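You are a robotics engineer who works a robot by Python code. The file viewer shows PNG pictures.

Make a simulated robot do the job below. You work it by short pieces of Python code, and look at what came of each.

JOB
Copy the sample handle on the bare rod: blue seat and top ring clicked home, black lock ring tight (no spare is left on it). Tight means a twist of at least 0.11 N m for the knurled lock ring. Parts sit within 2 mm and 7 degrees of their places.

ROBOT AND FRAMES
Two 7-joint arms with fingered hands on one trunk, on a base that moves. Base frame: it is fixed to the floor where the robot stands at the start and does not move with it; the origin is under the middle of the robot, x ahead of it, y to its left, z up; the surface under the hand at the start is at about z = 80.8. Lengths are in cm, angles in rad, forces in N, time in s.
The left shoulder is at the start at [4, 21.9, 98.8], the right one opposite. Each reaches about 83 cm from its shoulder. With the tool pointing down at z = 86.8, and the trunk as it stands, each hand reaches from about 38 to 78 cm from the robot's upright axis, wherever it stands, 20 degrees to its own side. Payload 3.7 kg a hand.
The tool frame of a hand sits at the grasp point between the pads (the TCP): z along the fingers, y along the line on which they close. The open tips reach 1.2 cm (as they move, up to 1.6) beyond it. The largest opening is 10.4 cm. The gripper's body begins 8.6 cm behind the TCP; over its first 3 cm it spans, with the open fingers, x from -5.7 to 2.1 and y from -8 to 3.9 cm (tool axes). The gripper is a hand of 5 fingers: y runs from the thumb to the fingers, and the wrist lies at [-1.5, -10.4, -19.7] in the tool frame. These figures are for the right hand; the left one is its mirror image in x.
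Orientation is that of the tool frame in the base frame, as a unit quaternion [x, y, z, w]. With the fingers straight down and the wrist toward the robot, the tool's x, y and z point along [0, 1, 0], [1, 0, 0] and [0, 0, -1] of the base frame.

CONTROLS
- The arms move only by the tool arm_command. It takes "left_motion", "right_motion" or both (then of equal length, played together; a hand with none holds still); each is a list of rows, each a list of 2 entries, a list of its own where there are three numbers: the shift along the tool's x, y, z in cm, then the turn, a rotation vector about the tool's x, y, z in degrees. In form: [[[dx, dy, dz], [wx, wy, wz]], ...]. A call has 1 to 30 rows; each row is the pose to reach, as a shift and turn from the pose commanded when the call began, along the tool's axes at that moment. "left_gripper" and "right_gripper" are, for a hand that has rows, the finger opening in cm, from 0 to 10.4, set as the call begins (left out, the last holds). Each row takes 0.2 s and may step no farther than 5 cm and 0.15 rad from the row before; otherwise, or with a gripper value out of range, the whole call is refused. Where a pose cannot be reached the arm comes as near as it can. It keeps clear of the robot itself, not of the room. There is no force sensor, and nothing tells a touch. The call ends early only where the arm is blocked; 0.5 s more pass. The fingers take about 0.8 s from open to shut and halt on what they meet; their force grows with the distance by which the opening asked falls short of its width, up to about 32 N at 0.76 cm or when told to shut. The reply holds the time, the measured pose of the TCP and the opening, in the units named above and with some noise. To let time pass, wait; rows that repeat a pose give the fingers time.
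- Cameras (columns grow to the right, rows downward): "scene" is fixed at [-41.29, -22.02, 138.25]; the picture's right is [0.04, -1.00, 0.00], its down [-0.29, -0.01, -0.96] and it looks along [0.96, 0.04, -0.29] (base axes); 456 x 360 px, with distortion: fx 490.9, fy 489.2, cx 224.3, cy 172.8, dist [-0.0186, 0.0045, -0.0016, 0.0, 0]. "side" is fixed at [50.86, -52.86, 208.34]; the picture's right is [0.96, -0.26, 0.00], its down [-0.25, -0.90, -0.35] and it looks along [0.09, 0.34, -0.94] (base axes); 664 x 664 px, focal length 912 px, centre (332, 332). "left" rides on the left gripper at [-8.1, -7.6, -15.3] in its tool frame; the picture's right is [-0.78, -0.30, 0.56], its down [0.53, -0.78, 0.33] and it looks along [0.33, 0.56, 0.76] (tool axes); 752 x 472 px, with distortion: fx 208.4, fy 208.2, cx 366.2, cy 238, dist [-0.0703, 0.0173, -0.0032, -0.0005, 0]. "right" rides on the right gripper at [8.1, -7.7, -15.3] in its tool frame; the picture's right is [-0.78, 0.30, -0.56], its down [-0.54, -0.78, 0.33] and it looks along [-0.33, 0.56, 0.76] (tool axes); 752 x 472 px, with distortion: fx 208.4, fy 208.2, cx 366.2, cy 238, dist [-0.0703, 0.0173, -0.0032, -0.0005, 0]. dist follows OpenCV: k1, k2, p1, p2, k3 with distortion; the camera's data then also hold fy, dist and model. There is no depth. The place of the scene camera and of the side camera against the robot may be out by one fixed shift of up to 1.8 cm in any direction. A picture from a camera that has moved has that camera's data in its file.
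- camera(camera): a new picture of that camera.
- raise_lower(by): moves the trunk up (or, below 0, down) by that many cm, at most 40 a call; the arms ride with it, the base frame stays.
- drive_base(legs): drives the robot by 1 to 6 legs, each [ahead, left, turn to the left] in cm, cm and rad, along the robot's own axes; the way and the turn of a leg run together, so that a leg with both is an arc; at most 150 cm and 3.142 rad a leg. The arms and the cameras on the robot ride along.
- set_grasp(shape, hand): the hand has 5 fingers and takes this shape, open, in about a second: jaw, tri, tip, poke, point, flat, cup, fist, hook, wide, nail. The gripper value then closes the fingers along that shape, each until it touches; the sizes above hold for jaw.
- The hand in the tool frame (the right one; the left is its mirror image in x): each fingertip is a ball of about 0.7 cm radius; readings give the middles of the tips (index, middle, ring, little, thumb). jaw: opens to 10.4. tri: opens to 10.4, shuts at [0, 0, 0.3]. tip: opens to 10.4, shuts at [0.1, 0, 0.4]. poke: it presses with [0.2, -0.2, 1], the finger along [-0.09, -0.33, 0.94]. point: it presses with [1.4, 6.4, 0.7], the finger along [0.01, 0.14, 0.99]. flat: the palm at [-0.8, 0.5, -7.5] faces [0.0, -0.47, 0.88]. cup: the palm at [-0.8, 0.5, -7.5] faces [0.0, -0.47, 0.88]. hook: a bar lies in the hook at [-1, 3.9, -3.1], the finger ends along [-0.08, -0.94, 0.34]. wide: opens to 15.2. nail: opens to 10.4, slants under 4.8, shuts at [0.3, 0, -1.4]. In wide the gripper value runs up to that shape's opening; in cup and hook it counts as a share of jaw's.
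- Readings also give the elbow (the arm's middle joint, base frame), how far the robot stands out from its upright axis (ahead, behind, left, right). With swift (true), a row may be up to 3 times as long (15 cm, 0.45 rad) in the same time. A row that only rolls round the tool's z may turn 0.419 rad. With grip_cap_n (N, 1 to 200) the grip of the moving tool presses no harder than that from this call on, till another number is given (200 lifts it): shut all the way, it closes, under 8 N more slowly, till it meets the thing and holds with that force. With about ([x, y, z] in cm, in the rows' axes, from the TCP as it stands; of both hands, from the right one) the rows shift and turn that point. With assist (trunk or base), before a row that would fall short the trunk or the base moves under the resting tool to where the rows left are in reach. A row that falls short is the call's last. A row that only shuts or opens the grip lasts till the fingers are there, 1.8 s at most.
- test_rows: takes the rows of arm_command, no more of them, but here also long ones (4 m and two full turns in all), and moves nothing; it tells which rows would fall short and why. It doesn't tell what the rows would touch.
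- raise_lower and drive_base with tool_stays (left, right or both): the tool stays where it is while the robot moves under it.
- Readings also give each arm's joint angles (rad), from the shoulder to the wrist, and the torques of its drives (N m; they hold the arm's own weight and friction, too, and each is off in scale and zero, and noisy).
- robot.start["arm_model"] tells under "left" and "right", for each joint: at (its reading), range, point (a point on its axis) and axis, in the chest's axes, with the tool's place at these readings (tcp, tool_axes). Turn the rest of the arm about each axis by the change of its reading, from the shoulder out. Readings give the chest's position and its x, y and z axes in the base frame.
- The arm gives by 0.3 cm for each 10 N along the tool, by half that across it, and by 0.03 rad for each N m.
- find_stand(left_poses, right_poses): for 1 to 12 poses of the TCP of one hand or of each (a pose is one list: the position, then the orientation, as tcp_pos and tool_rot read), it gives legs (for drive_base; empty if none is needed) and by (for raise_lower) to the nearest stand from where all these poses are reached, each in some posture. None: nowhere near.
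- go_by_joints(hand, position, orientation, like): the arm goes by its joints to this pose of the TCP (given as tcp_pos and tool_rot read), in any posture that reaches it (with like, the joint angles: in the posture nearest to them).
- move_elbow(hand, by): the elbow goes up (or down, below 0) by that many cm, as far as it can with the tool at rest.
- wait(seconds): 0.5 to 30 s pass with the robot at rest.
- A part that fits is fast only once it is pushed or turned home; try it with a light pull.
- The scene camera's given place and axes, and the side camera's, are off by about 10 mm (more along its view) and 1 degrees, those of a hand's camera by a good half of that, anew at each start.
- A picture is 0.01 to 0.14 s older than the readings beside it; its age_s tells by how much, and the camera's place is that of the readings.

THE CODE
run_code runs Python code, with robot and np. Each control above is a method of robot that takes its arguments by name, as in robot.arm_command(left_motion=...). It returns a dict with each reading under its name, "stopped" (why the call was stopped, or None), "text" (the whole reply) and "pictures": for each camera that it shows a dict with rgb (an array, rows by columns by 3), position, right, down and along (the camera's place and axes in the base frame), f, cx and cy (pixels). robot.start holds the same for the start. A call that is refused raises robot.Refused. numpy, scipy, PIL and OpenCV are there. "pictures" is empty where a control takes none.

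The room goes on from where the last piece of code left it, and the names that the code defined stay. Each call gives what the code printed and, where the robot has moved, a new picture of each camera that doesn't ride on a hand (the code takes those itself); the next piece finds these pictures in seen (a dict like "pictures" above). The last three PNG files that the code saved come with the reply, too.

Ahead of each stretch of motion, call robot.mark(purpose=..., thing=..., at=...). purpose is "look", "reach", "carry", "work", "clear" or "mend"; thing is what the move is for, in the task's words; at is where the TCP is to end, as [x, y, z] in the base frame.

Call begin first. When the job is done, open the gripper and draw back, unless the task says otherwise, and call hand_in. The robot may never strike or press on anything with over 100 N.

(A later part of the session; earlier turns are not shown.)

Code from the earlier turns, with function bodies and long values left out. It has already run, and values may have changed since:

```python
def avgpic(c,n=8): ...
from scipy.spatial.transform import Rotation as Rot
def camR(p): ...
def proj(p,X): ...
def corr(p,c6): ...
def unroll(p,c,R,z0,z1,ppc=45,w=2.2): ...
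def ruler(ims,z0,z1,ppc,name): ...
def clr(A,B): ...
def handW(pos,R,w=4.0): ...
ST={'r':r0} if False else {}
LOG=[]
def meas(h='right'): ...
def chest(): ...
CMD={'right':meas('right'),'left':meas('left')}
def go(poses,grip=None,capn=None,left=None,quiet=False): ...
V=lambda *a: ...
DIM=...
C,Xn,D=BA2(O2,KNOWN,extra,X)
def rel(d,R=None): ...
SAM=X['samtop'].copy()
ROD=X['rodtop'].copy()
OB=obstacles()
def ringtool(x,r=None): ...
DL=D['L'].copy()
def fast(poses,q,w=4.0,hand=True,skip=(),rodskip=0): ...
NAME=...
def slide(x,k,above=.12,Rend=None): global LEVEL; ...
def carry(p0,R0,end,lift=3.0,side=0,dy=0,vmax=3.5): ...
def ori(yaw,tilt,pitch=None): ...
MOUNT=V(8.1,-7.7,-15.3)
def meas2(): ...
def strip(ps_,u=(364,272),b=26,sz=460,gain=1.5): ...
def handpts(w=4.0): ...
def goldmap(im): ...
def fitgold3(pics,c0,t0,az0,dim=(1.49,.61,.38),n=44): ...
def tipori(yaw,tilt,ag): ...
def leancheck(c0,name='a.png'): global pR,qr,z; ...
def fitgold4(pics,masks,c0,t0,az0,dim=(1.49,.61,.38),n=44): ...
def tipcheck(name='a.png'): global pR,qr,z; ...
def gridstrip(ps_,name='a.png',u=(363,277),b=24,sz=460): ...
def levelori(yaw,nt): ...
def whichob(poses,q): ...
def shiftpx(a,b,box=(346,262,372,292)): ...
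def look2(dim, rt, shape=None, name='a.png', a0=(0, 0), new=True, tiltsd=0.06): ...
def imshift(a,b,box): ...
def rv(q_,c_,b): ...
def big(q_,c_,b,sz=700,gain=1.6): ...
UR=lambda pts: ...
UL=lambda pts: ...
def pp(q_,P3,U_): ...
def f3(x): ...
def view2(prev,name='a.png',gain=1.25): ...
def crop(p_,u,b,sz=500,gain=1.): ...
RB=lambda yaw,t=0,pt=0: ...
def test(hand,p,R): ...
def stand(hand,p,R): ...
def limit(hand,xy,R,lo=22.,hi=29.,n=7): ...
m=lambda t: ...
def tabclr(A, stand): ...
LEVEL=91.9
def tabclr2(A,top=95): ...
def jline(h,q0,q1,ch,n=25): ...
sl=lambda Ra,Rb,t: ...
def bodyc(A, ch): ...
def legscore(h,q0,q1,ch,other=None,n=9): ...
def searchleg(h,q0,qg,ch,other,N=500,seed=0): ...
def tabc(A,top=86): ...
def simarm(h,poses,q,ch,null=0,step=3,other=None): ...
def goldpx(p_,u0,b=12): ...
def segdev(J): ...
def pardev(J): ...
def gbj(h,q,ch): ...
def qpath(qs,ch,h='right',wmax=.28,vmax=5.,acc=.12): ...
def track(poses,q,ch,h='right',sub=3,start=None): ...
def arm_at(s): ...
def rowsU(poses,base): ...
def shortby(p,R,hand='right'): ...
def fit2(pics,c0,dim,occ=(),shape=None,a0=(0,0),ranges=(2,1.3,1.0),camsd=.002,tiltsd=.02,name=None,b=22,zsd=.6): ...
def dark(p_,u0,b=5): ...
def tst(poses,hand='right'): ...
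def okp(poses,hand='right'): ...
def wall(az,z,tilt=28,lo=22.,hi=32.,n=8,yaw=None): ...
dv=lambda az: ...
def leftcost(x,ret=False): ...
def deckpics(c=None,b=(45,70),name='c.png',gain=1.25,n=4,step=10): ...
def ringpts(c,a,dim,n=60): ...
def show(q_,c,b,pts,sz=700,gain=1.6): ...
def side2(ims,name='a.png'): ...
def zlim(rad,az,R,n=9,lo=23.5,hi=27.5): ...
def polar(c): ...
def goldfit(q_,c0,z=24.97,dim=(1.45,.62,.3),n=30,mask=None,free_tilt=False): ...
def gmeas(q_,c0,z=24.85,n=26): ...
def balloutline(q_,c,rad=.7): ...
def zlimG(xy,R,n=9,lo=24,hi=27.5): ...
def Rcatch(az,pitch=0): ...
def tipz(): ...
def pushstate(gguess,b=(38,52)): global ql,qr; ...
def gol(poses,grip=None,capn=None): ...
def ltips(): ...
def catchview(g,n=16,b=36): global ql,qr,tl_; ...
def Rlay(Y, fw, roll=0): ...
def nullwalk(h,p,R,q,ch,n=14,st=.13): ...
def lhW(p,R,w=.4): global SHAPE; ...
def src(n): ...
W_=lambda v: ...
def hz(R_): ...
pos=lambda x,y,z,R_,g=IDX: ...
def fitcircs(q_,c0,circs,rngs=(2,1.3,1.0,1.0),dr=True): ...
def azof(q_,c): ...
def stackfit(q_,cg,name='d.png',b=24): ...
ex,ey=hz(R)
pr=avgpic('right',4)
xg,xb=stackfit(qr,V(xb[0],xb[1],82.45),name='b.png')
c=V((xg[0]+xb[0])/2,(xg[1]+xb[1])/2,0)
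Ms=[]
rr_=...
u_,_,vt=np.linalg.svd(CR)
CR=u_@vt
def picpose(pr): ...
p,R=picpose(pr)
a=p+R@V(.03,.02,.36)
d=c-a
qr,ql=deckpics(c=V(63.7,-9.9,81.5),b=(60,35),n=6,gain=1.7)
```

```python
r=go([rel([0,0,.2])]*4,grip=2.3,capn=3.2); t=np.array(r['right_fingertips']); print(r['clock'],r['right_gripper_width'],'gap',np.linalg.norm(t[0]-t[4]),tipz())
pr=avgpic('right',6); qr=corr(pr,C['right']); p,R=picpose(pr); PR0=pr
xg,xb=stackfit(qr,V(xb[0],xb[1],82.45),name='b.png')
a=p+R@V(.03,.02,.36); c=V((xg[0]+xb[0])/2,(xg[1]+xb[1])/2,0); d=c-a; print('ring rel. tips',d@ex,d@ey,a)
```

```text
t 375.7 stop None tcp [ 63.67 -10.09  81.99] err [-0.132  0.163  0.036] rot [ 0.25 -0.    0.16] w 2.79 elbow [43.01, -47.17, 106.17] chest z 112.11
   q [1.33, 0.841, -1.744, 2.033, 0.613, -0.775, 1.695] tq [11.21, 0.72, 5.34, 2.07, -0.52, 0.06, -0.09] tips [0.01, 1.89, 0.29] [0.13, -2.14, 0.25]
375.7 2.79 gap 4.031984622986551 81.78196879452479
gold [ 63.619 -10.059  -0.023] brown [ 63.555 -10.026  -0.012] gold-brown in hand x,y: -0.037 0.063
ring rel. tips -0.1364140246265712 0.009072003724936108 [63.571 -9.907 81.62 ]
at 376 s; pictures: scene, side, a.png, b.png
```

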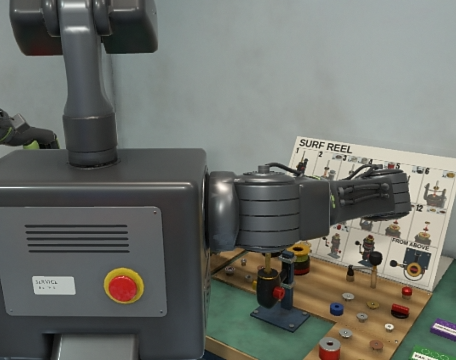

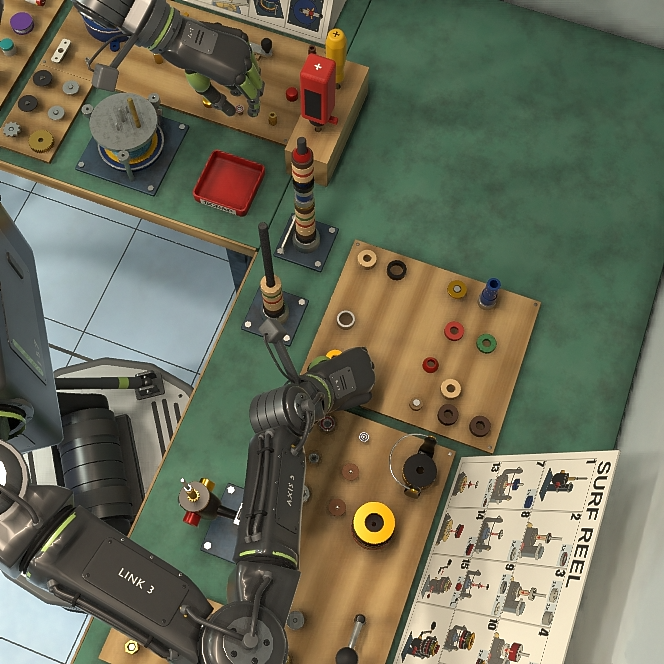

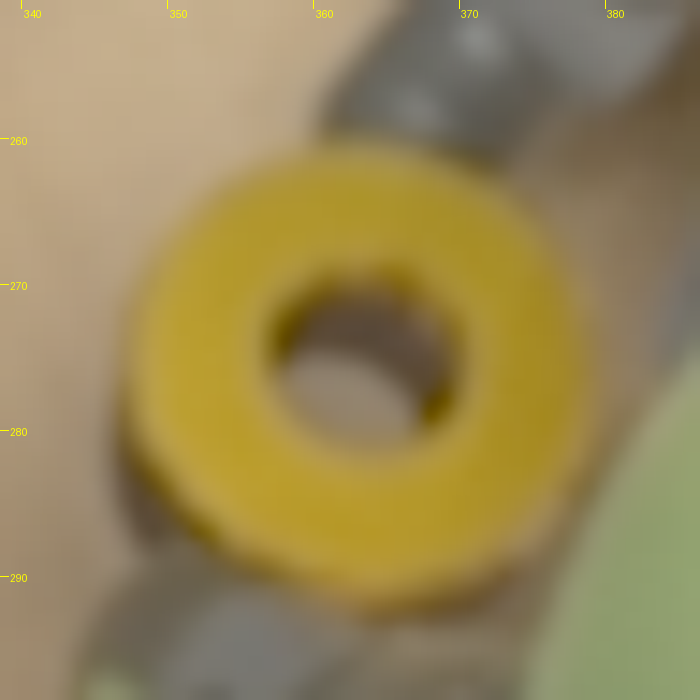

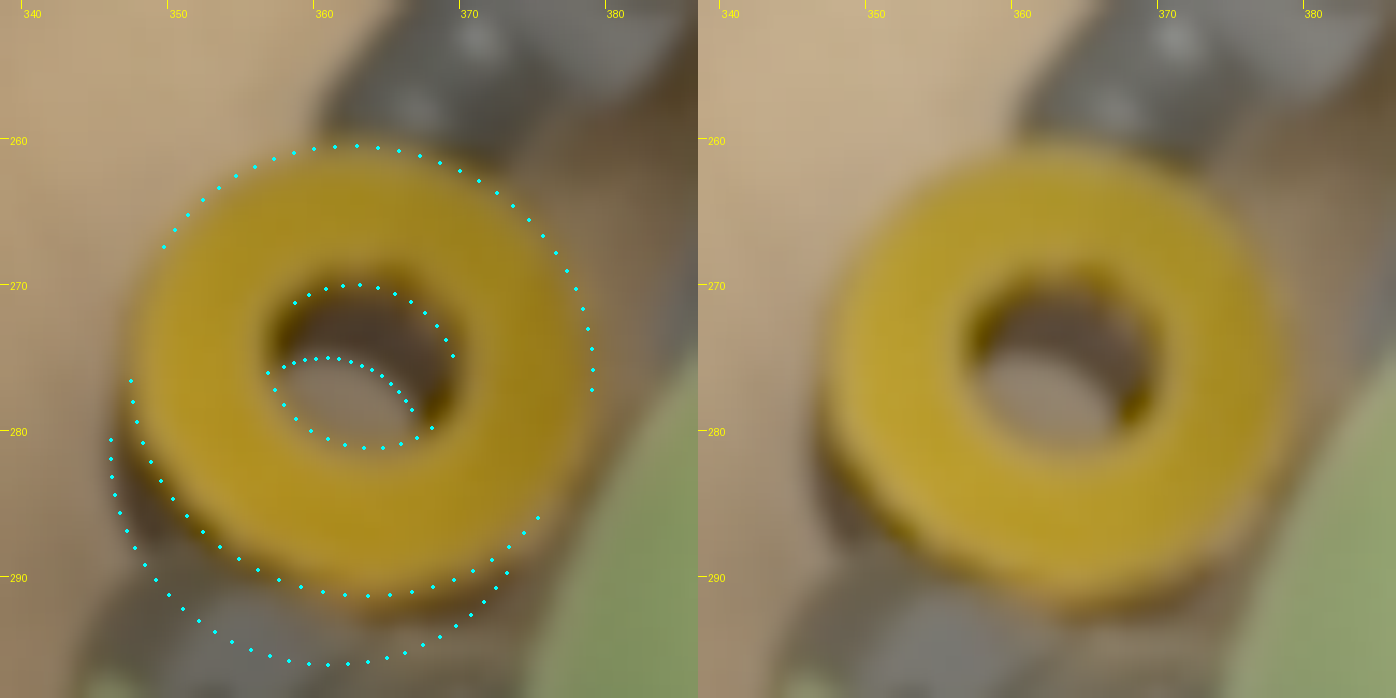

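```python
rt=R.T@(V(c[0],c[1],82.45)-p); rt=rt+V(-.07,0,.1); print(rt)
DIM['pair']=(1.43,.62,1.65); NAME['pair']='brown ring and gold ring'
robot.mark(purpose='carry',thing='brown ring and gold ring',at=np.round(V(ROD[0],ROD[1],LEVEL+1.65)-ori(-5,27)@rt,1).tolist())
r=go([rel([0,0,.5]),rel([0,0,1.3]),rel([0,0,2.0])])
pr=avgpic('right',6); pl=avgpic('left',4); qr=corr(pr,C['right']); p,R=picpose(pr)
xg,xb=stackfit(qr,p+R@(rt-V(-.07,0,.1)),name='b.png')
side2([crop(PR0,(363,277),24,600,1.8),crop(pr,(363,277),24,600,1.8),crop(pl,(525,183),24,600,2)],'d.png')
```

```text
[ 0.218  0.028 -0.341]
t 377.4 stop None tcp [ 63.68 -10.2   84.01] err [-0.122  0.053  0.056] rot [ 0.25 -0.    0.16] w 2.42 elbow [42.86, -47.32, 107.44] chest z 112.04
   q [1.37, 0.855, -1.73, 2.059, 0.672, -0.799, 1.669] tq [12.62, 0.57, 5.97, 2.04, -0.42, 0.4, -0.07] tips [0.05, 1.88, 0.36] [0.11, -2.01, 0.39]
gold [ 63.8   -10.149  -0.034] brown [ 63.689 -10.125  -0.008] gold-brown in hand x,y: -0.030 0.110
at 377 s; pictures: scene, side, a.png, b.png, d.png
```

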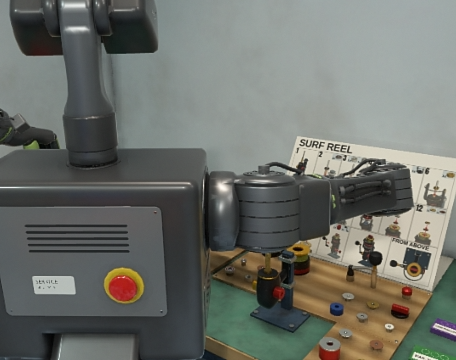

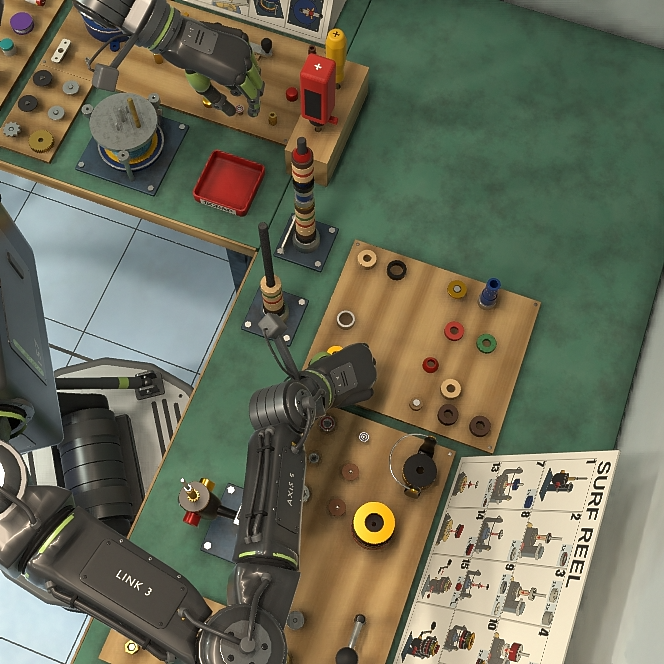

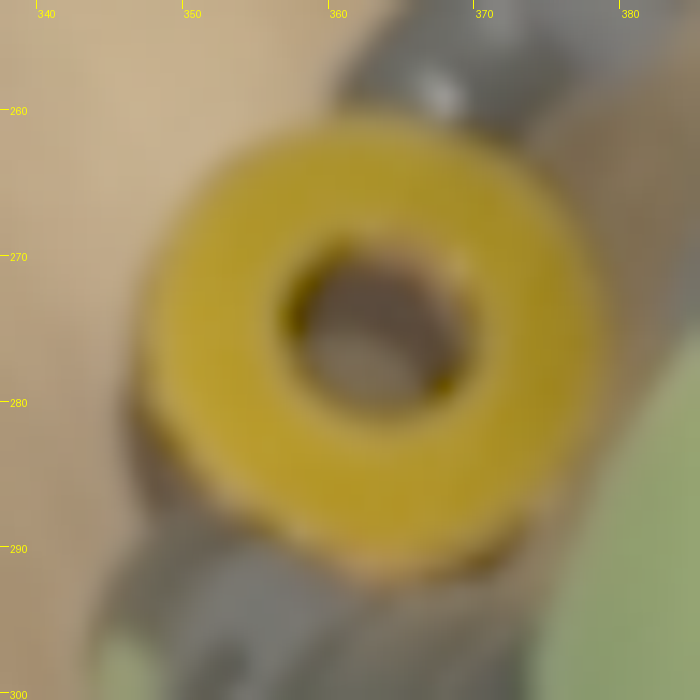

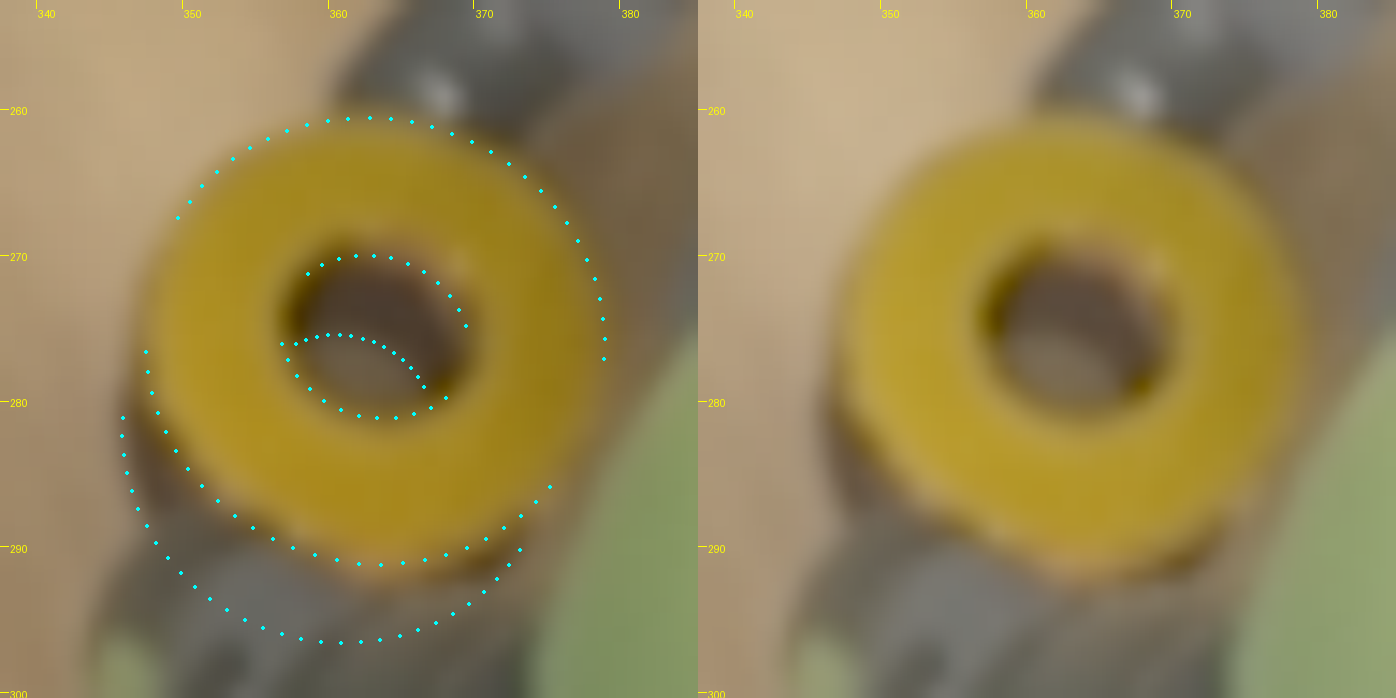

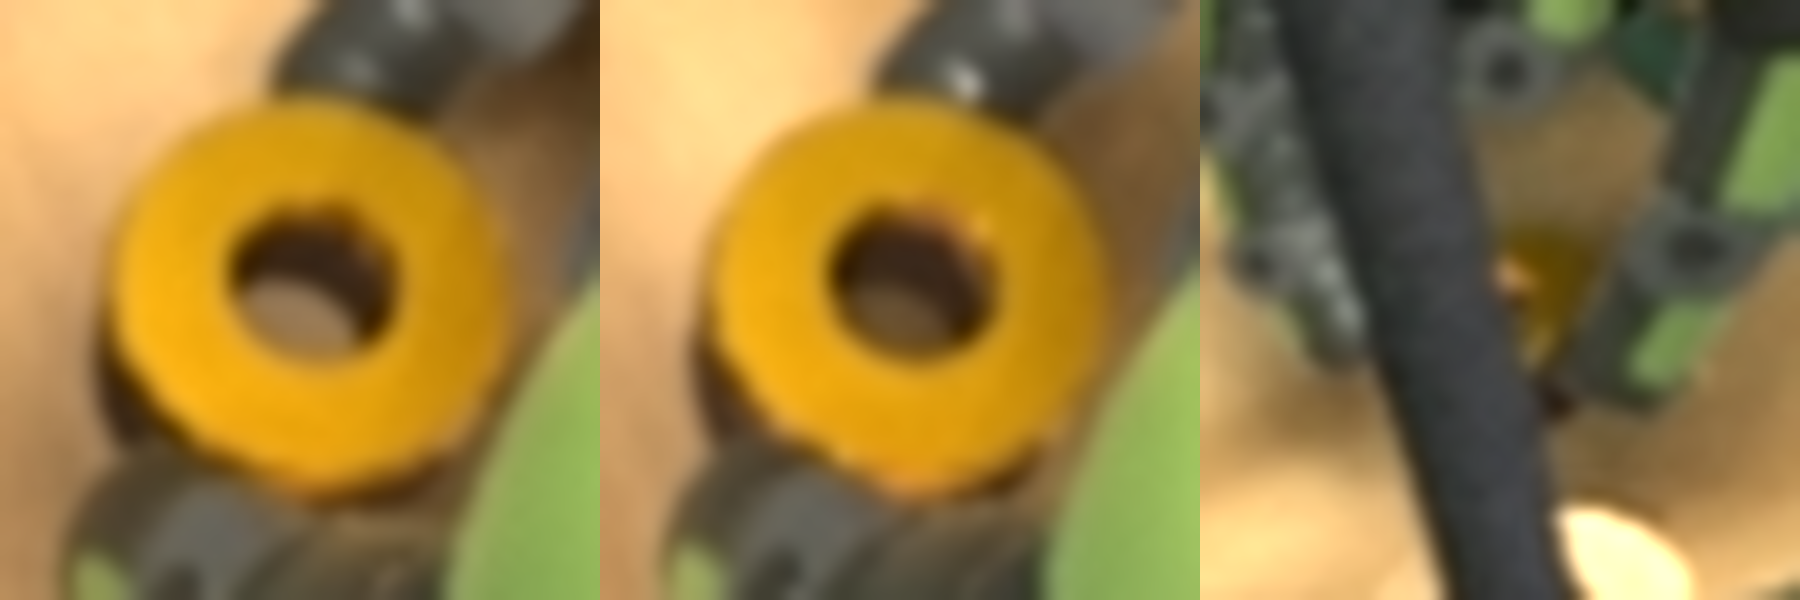

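```python
VC=3.0
PL=dict(k='pair',tilt=27,side=0,dy=0,lift=1.5)
Rr=ori(-5,27); end=(V(ROD[0],ROD[1],ROD[2]+.6+1.65)-Rr@rt-V(-.15,0,.1),Rr)
pc=carry(*CMD['right'],end,side=0,dy=0,lift=1.5)
q,_=simarm('right',pc,np.array(ST['r']['right_joint angles']),chest(),step=3)
q,b=fast(pc,np.array(ST['r']['right_joint angles']),3); print(b,len(pc),tst(pc))
top=min(clr(np.r_[handW(p,R,3),[np.r_[p+R@rt-[0,0,.82],.8]]],OB['rod']) for p,R in pc[:-2]); print(top)
print(np.round([p+R@rt for p,R in pc],1))
```

```text
0 [ 64. -10.  85.] q [ 1.4   0.85 -1.73  2.06  0.71 -0.81  1.65] e 0.0 el [ 43. -48. 108.] clear -0.8
3 [ 64. -10.  92.] q [ 1.57  0.88 -1.68  2.12  0.94 -0.91  1.59] e 0.0 el [ 43. -48. 112.] clear 5.2
6 [ 63.  -9. 101.] q [ 1.75  0.84 -1.59  2.14  1.16 -1.05  1.58] e 0.0 el [ 43. -47. 116.] clear 8.2
9 [ 61.  -6. 108.] q [ 1.91  0.74 -1.49  2.11  1.33 -1.21  1.67] e 0.0 el [ 44. -45. 121.] clear 4.9
12 [ 58.  -1. 112.] q [ 2.04  0.55 -1.45  2.1   1.39 -1.35  1.89] e 0.0 el [ 46. -40. 125.] clear 2.4
14 [ 57.  -0. 111.] q [ 2.03  0.51 -1.47  2.13  1.35 -1.35  1.97] e 0.0 el [ 46. -39. 125.] clear 1.8
{'arm': 5.0, 'rod': 3.5, 'hand': 7.1, 'part': 4.51, 'mg': 0.37, 'q6': -1.36, 'er': 0.0, 'ez': 124.9} 15 every row is in reach
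1.9818324157914193
[[ 63.8 -10.2  85.4]
 [ 63.8 -10.2  87.2]
 [ 63.8 -10.2  89.9]
 [ 63.8 -10.2  92.7]
 [ 63.8 -10.2  95.5]
 [ 63.6  -9.9  98.3]
 [ 63.1  -9.2 100.9]
 [ 62.6  -8.4 103.6]
 [ 62.   -7.6 106.2]
 [ 61.3  -6.4 108.6]
 [ 60.2  -4.9 110.7]
 [ 59.1  -3.2 112.4]
 [ 57.7  -1.2 112.4]
 [ 57.1  -0.4 111.6]
 [ 57.   -0.2 111. ]]
at 377 s; pictures: scene, side
```

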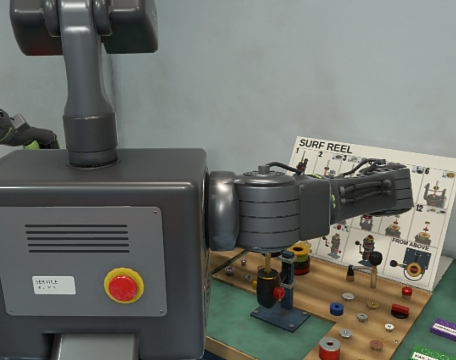

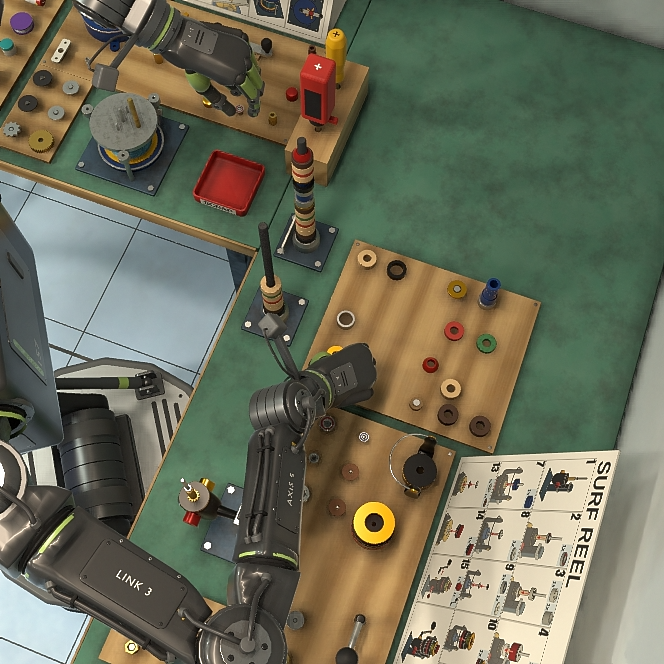

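```python
r=go(pc)
x=look2(DIM['pair'],rt,dict(lead=.15),name='a.png')
pr,pl=ST['pics']; ul=proj(corr(pl,C['left']+DL),ROD+[0,0,1])[0]
side2([crop(PR0,(363,277),24,600,1.8),crop(pr,(363,277),24,600,1.8),crop(pl,ul,30,600,1.6)],'d.png')
```

```text
t 380.7 stop None tcp [ 56.66  -0.17 110.69] err [-0.331  0.046  0.055] rot [ 0.26 -0.08  0.07] w 2.47 elbow [46.6, -38.58, 124.74] chest z 112.3
   q [2.019, 0.517, -1.457, 2.152, 1.34, -1.361, 1.979] tq [11.22, -0.73, 5.54, -1.92, -0.87, 0.17, -0.01] tips [0.05, 1.88, 0.36] [-0.01, -1.98, 0.22]
ring off [-0.084  0.044] gap 0.40 tilt [ 0.1 -1.2] shift [-0.06 -0.05  0.07] sc 3.70 cam [-0.02 -0.05  0.01] [ 0.   -0.02 -0.02] dims [ 0.01 -0.    0.  ] [-0.02 -0.03  0.01] kin [-0.07  0.11]
at 381 s; pictures: scene, side, a.png, d.png
```

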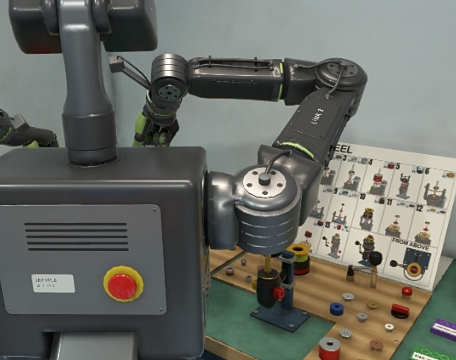

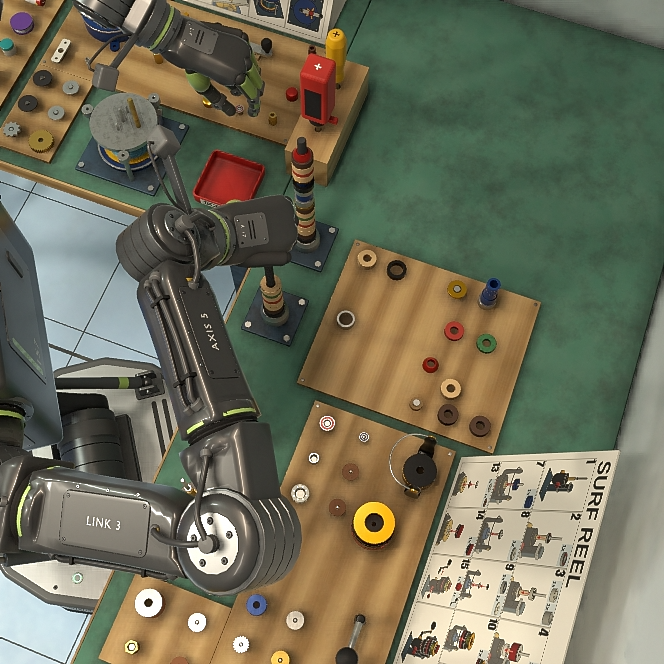

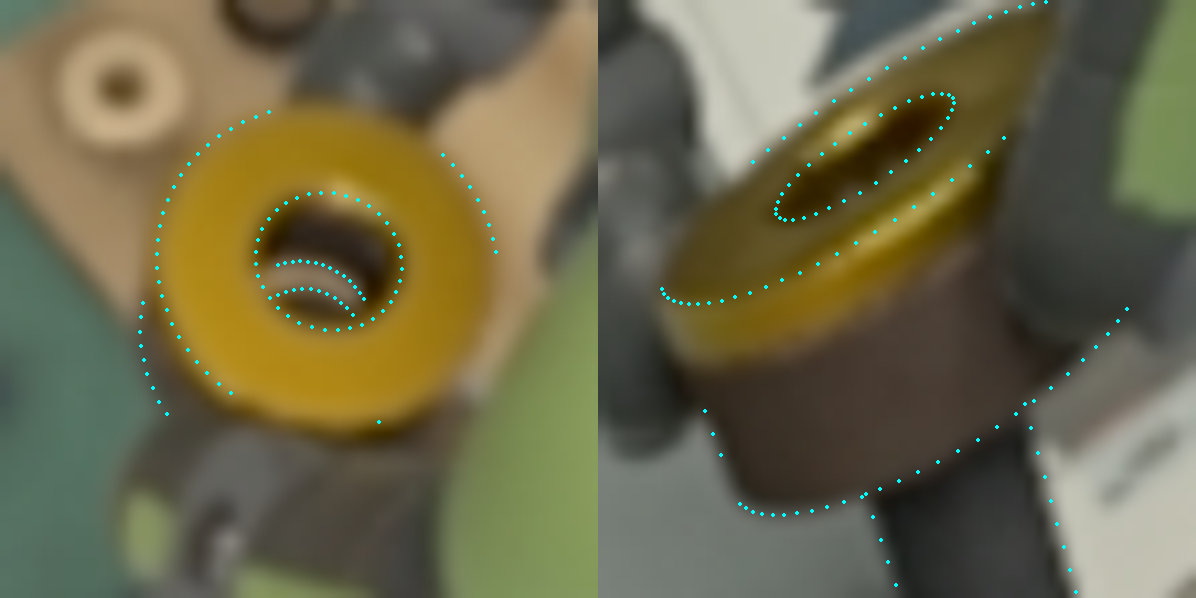

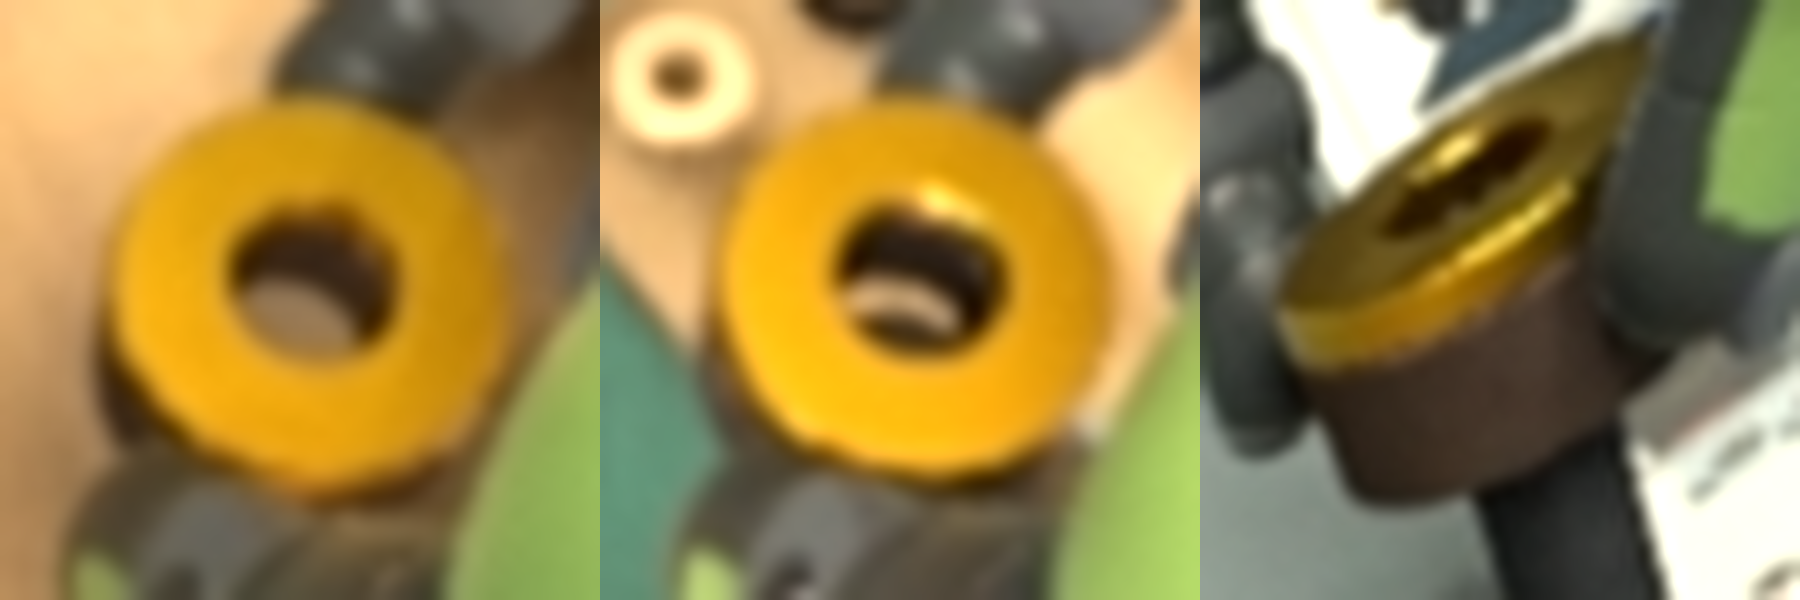

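```python
rt=ringtool(x); gap=x[2]-1.65-ROD[2]; d=ROD[:2]-x[:2]-[.02,0]; print(d,gap)
go([rel([d[0],d[1],-z]) for z in (.15,gap+.02,gap+.3,gap+.6)],quiet=True); PR1=ST['pics']
x=look2(DIM['pair'],rt,dict(lead=.15,noholeb=1),name='a.png')
pr,pl=ST['pics']
side2([crop(PR1[0],(363,277),24,600,1.8),crop(pr,(363,277),24,600,1.8),crop(pl,ul,30,600,1.6)],'d.png')
```

```text
[ 0.064 -0.044] 0.3969448783894194
ring off [ 0.073 -0.   ] gap -0.57 tilt [1.6 1. ] shift [-0.06 -0.05  0.28] sc 3.39 cam [-0.05  0.03  0.01] [-0.01 -0.01 -0.04] dims [ 0.02 -0.01 -0.  ] [-0.03 -0.03  0.01] kin [0.14 0.04]
at 382 s; pictures: scene, side, a.png, d.png
```

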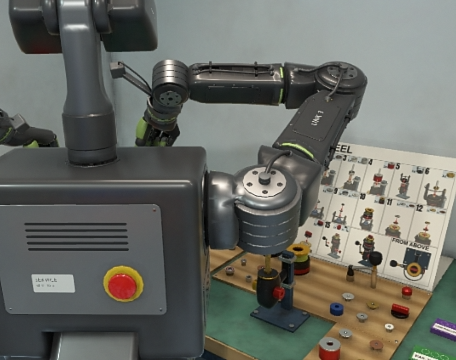

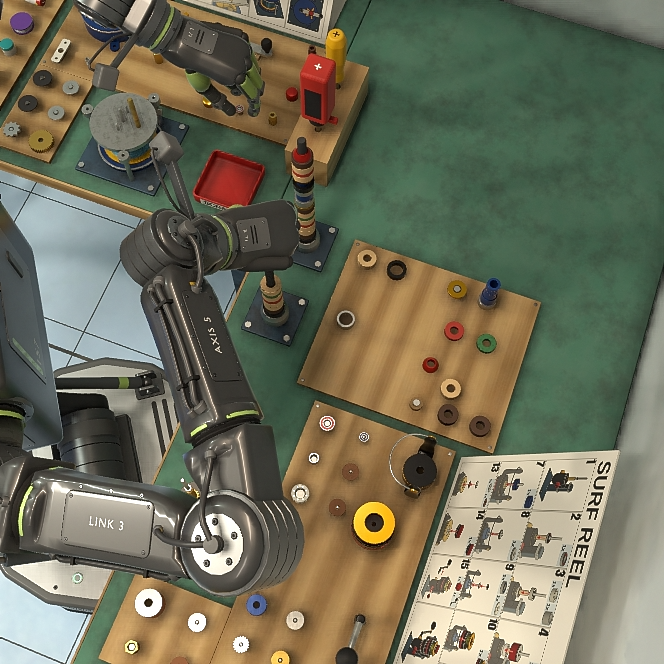

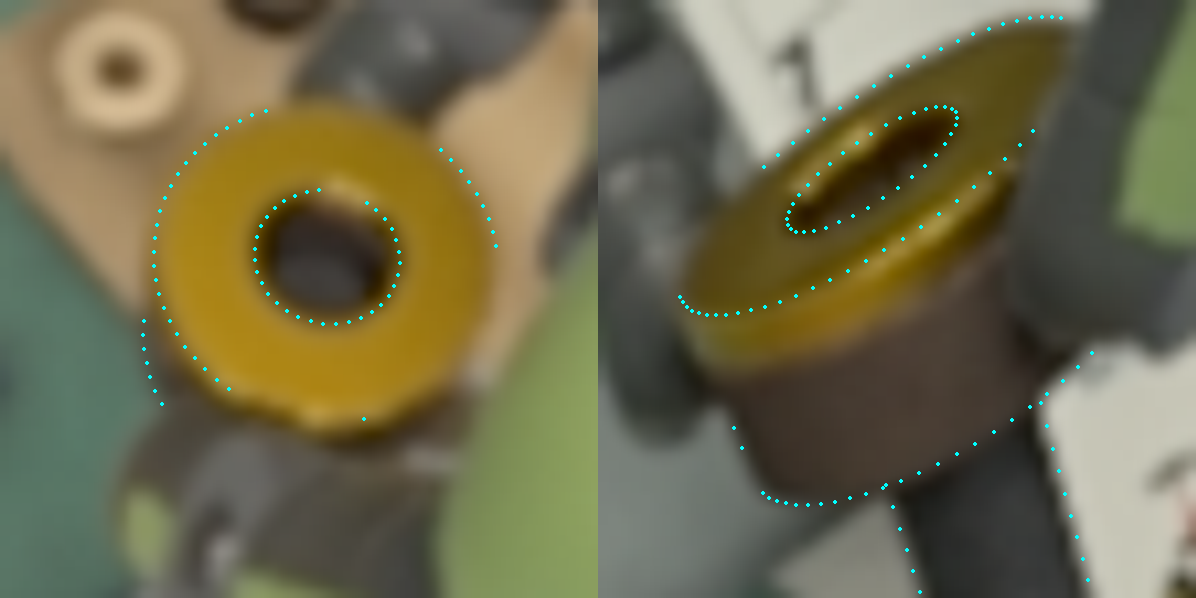

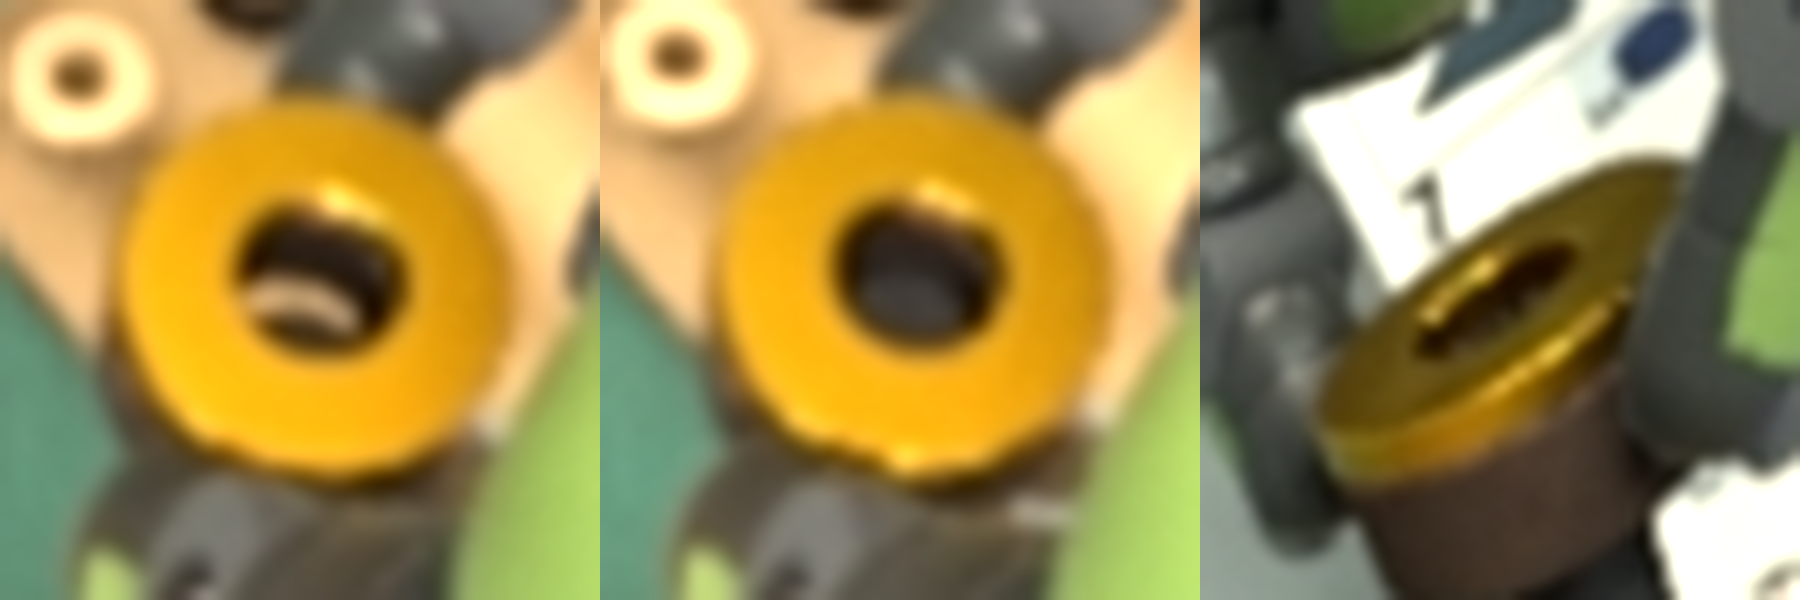

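```python
rt=ringtool(x); d=V(-.06,0)
go([rel([d[0],d[1],-z]) for z in (.3,.58,.8,1.0)],quiet=True); PR1=ST['pics']
pr=avgpic('right',4); pl=avgpic('left',4); ST['pics']=(pr,pl)
ul2=proj(corr(pl,C['left']+DL),ROD+[0,0,-.5])[0]
side2([crop(PR1[0],(363,277),24,600,1.8),crop(pr,(363,277),24,600,1.8),crop(pl,ul2,30,600,1.6)],'d.png')
```

```text
at 383 s; pictures: scene, side, d.png
```

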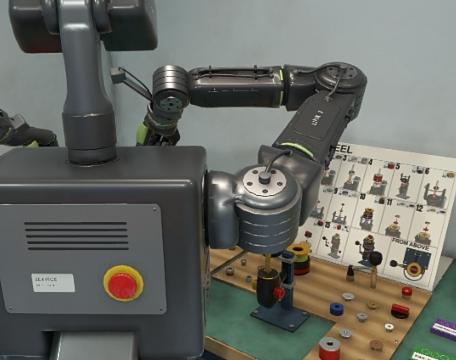

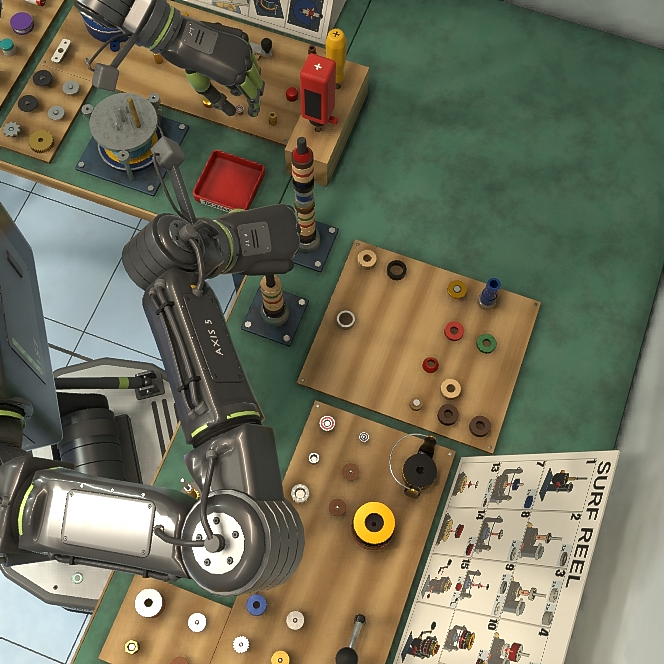

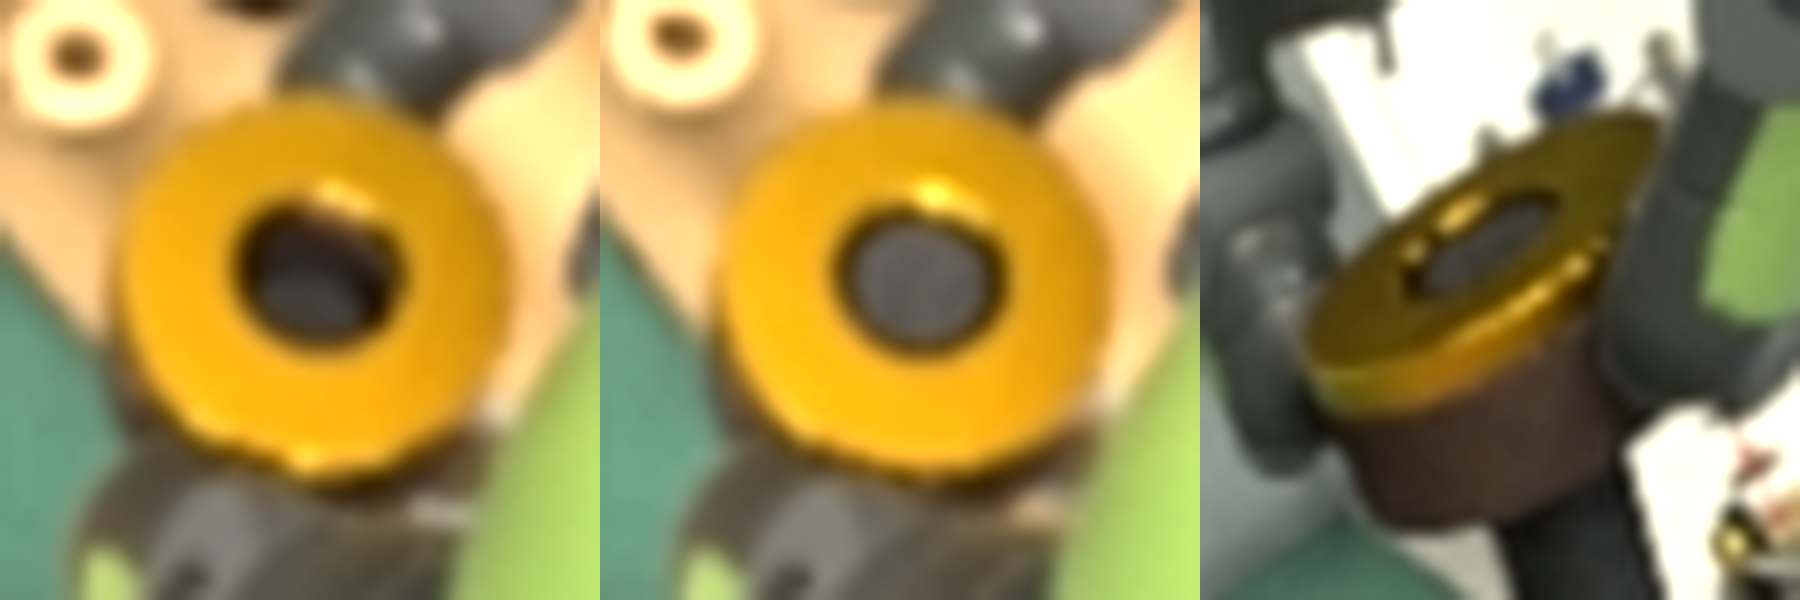

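```python
x2=x.copy(); x2[2]-=1.0; print(LEVEL)
r=slide(x2,'pair',above=.1); print(LEVEL)
pl=ST['pics'][1]; ql=corr(pl,C['left']+DL)
ruler([unroll(ql,ROD,1.45,88,96,60),unroll(ql,V(*SAM[:2],0),1.45,88,96,60)],88,96,60,'a.png')
```

```text
91.9
slide 15.31 {'arm': 7.8, 'rod': 99.0, 'hand': 99.0, 'part': 99.0, 'mg': 0.23, 'q6': -1.33, 'er': 0.0, 'ez': 115.5}
t 385.2 stop None tcp [56.86 -0.16 93.21] err [-0.135  0.1   -0.115] rot [0.19 0.   0.08] w 2.62 elbow [49.48, -38.25, 115.48] chest z 112.05
   q [1.7, 0.496, -1.772, 2.288, 0.768, -1.267, 2.229] tq [11.98, -1.21, 5.54, 0.47, -0.88, -0.18, -0.04] tips [0.05, 1.88, 0.36] [0.02, -2.01, 0.25]
93.55000000000001
at 385 s; pictures: scene, side, c.png, a.png
```

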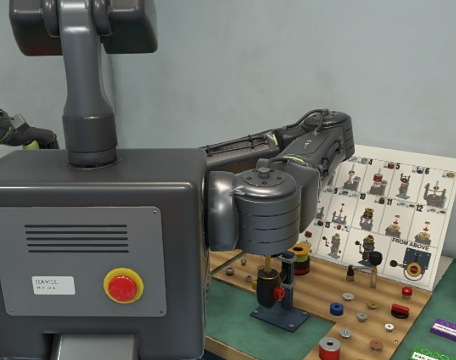

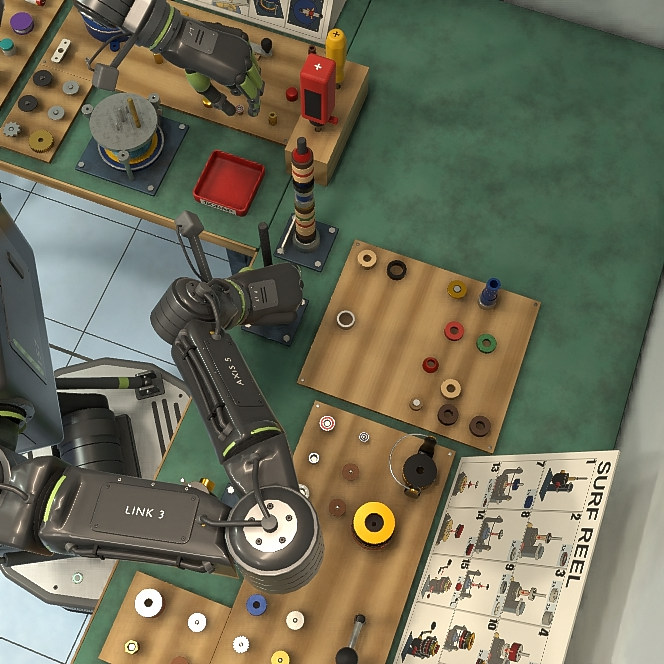

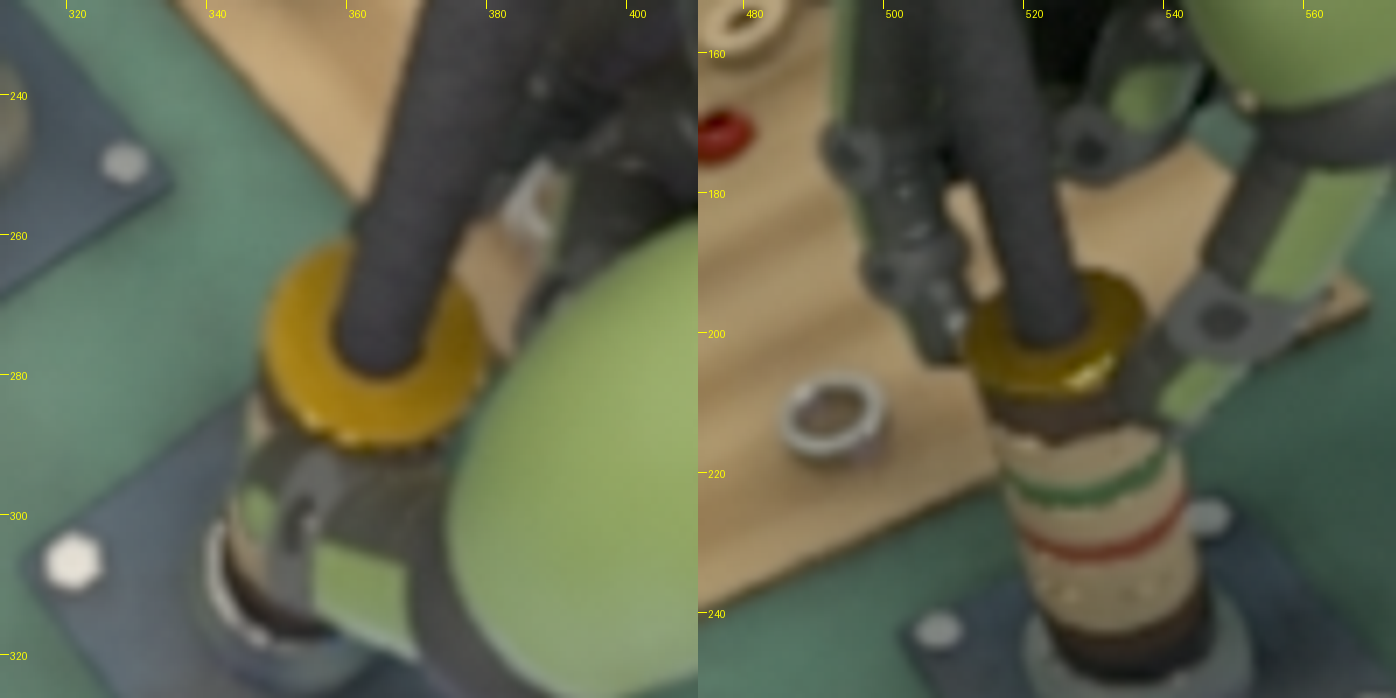

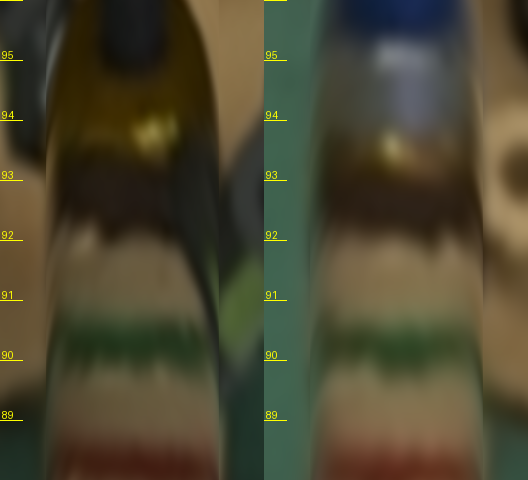

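```python
ps=corr(avgpic('side',10),C['side']); ql=corr(avgpic('left',10),C['left']+DL); qr=corr(avgpic('right',10),C['right'])
sc=V(88.35,-6.5,84); sm=V(SAM[0],SAM[1],97.5)
print(proj(qr,sc),proj(qr,sm),proj(ql,sc),proj(ql,sm))
side2([show(ps,sc,26,None,600,1.3),show(ql,sc,26,None,600,1.6),show(qr,sc,26,None,600,1.6)],'b.png')
side2([show(ps,sm,36,None,600,1.3),show(ql,sm,60,None,600,1.6),show(qr,sm,60,None,600,1.6)],'d.png')
```

```text
[[420.879 168.373]] [[281.877 158.275]] [[420.882 180.98 ]] [[419.219 229.668]]
at 385 s; pictures: b.png, a.png, d.png
```

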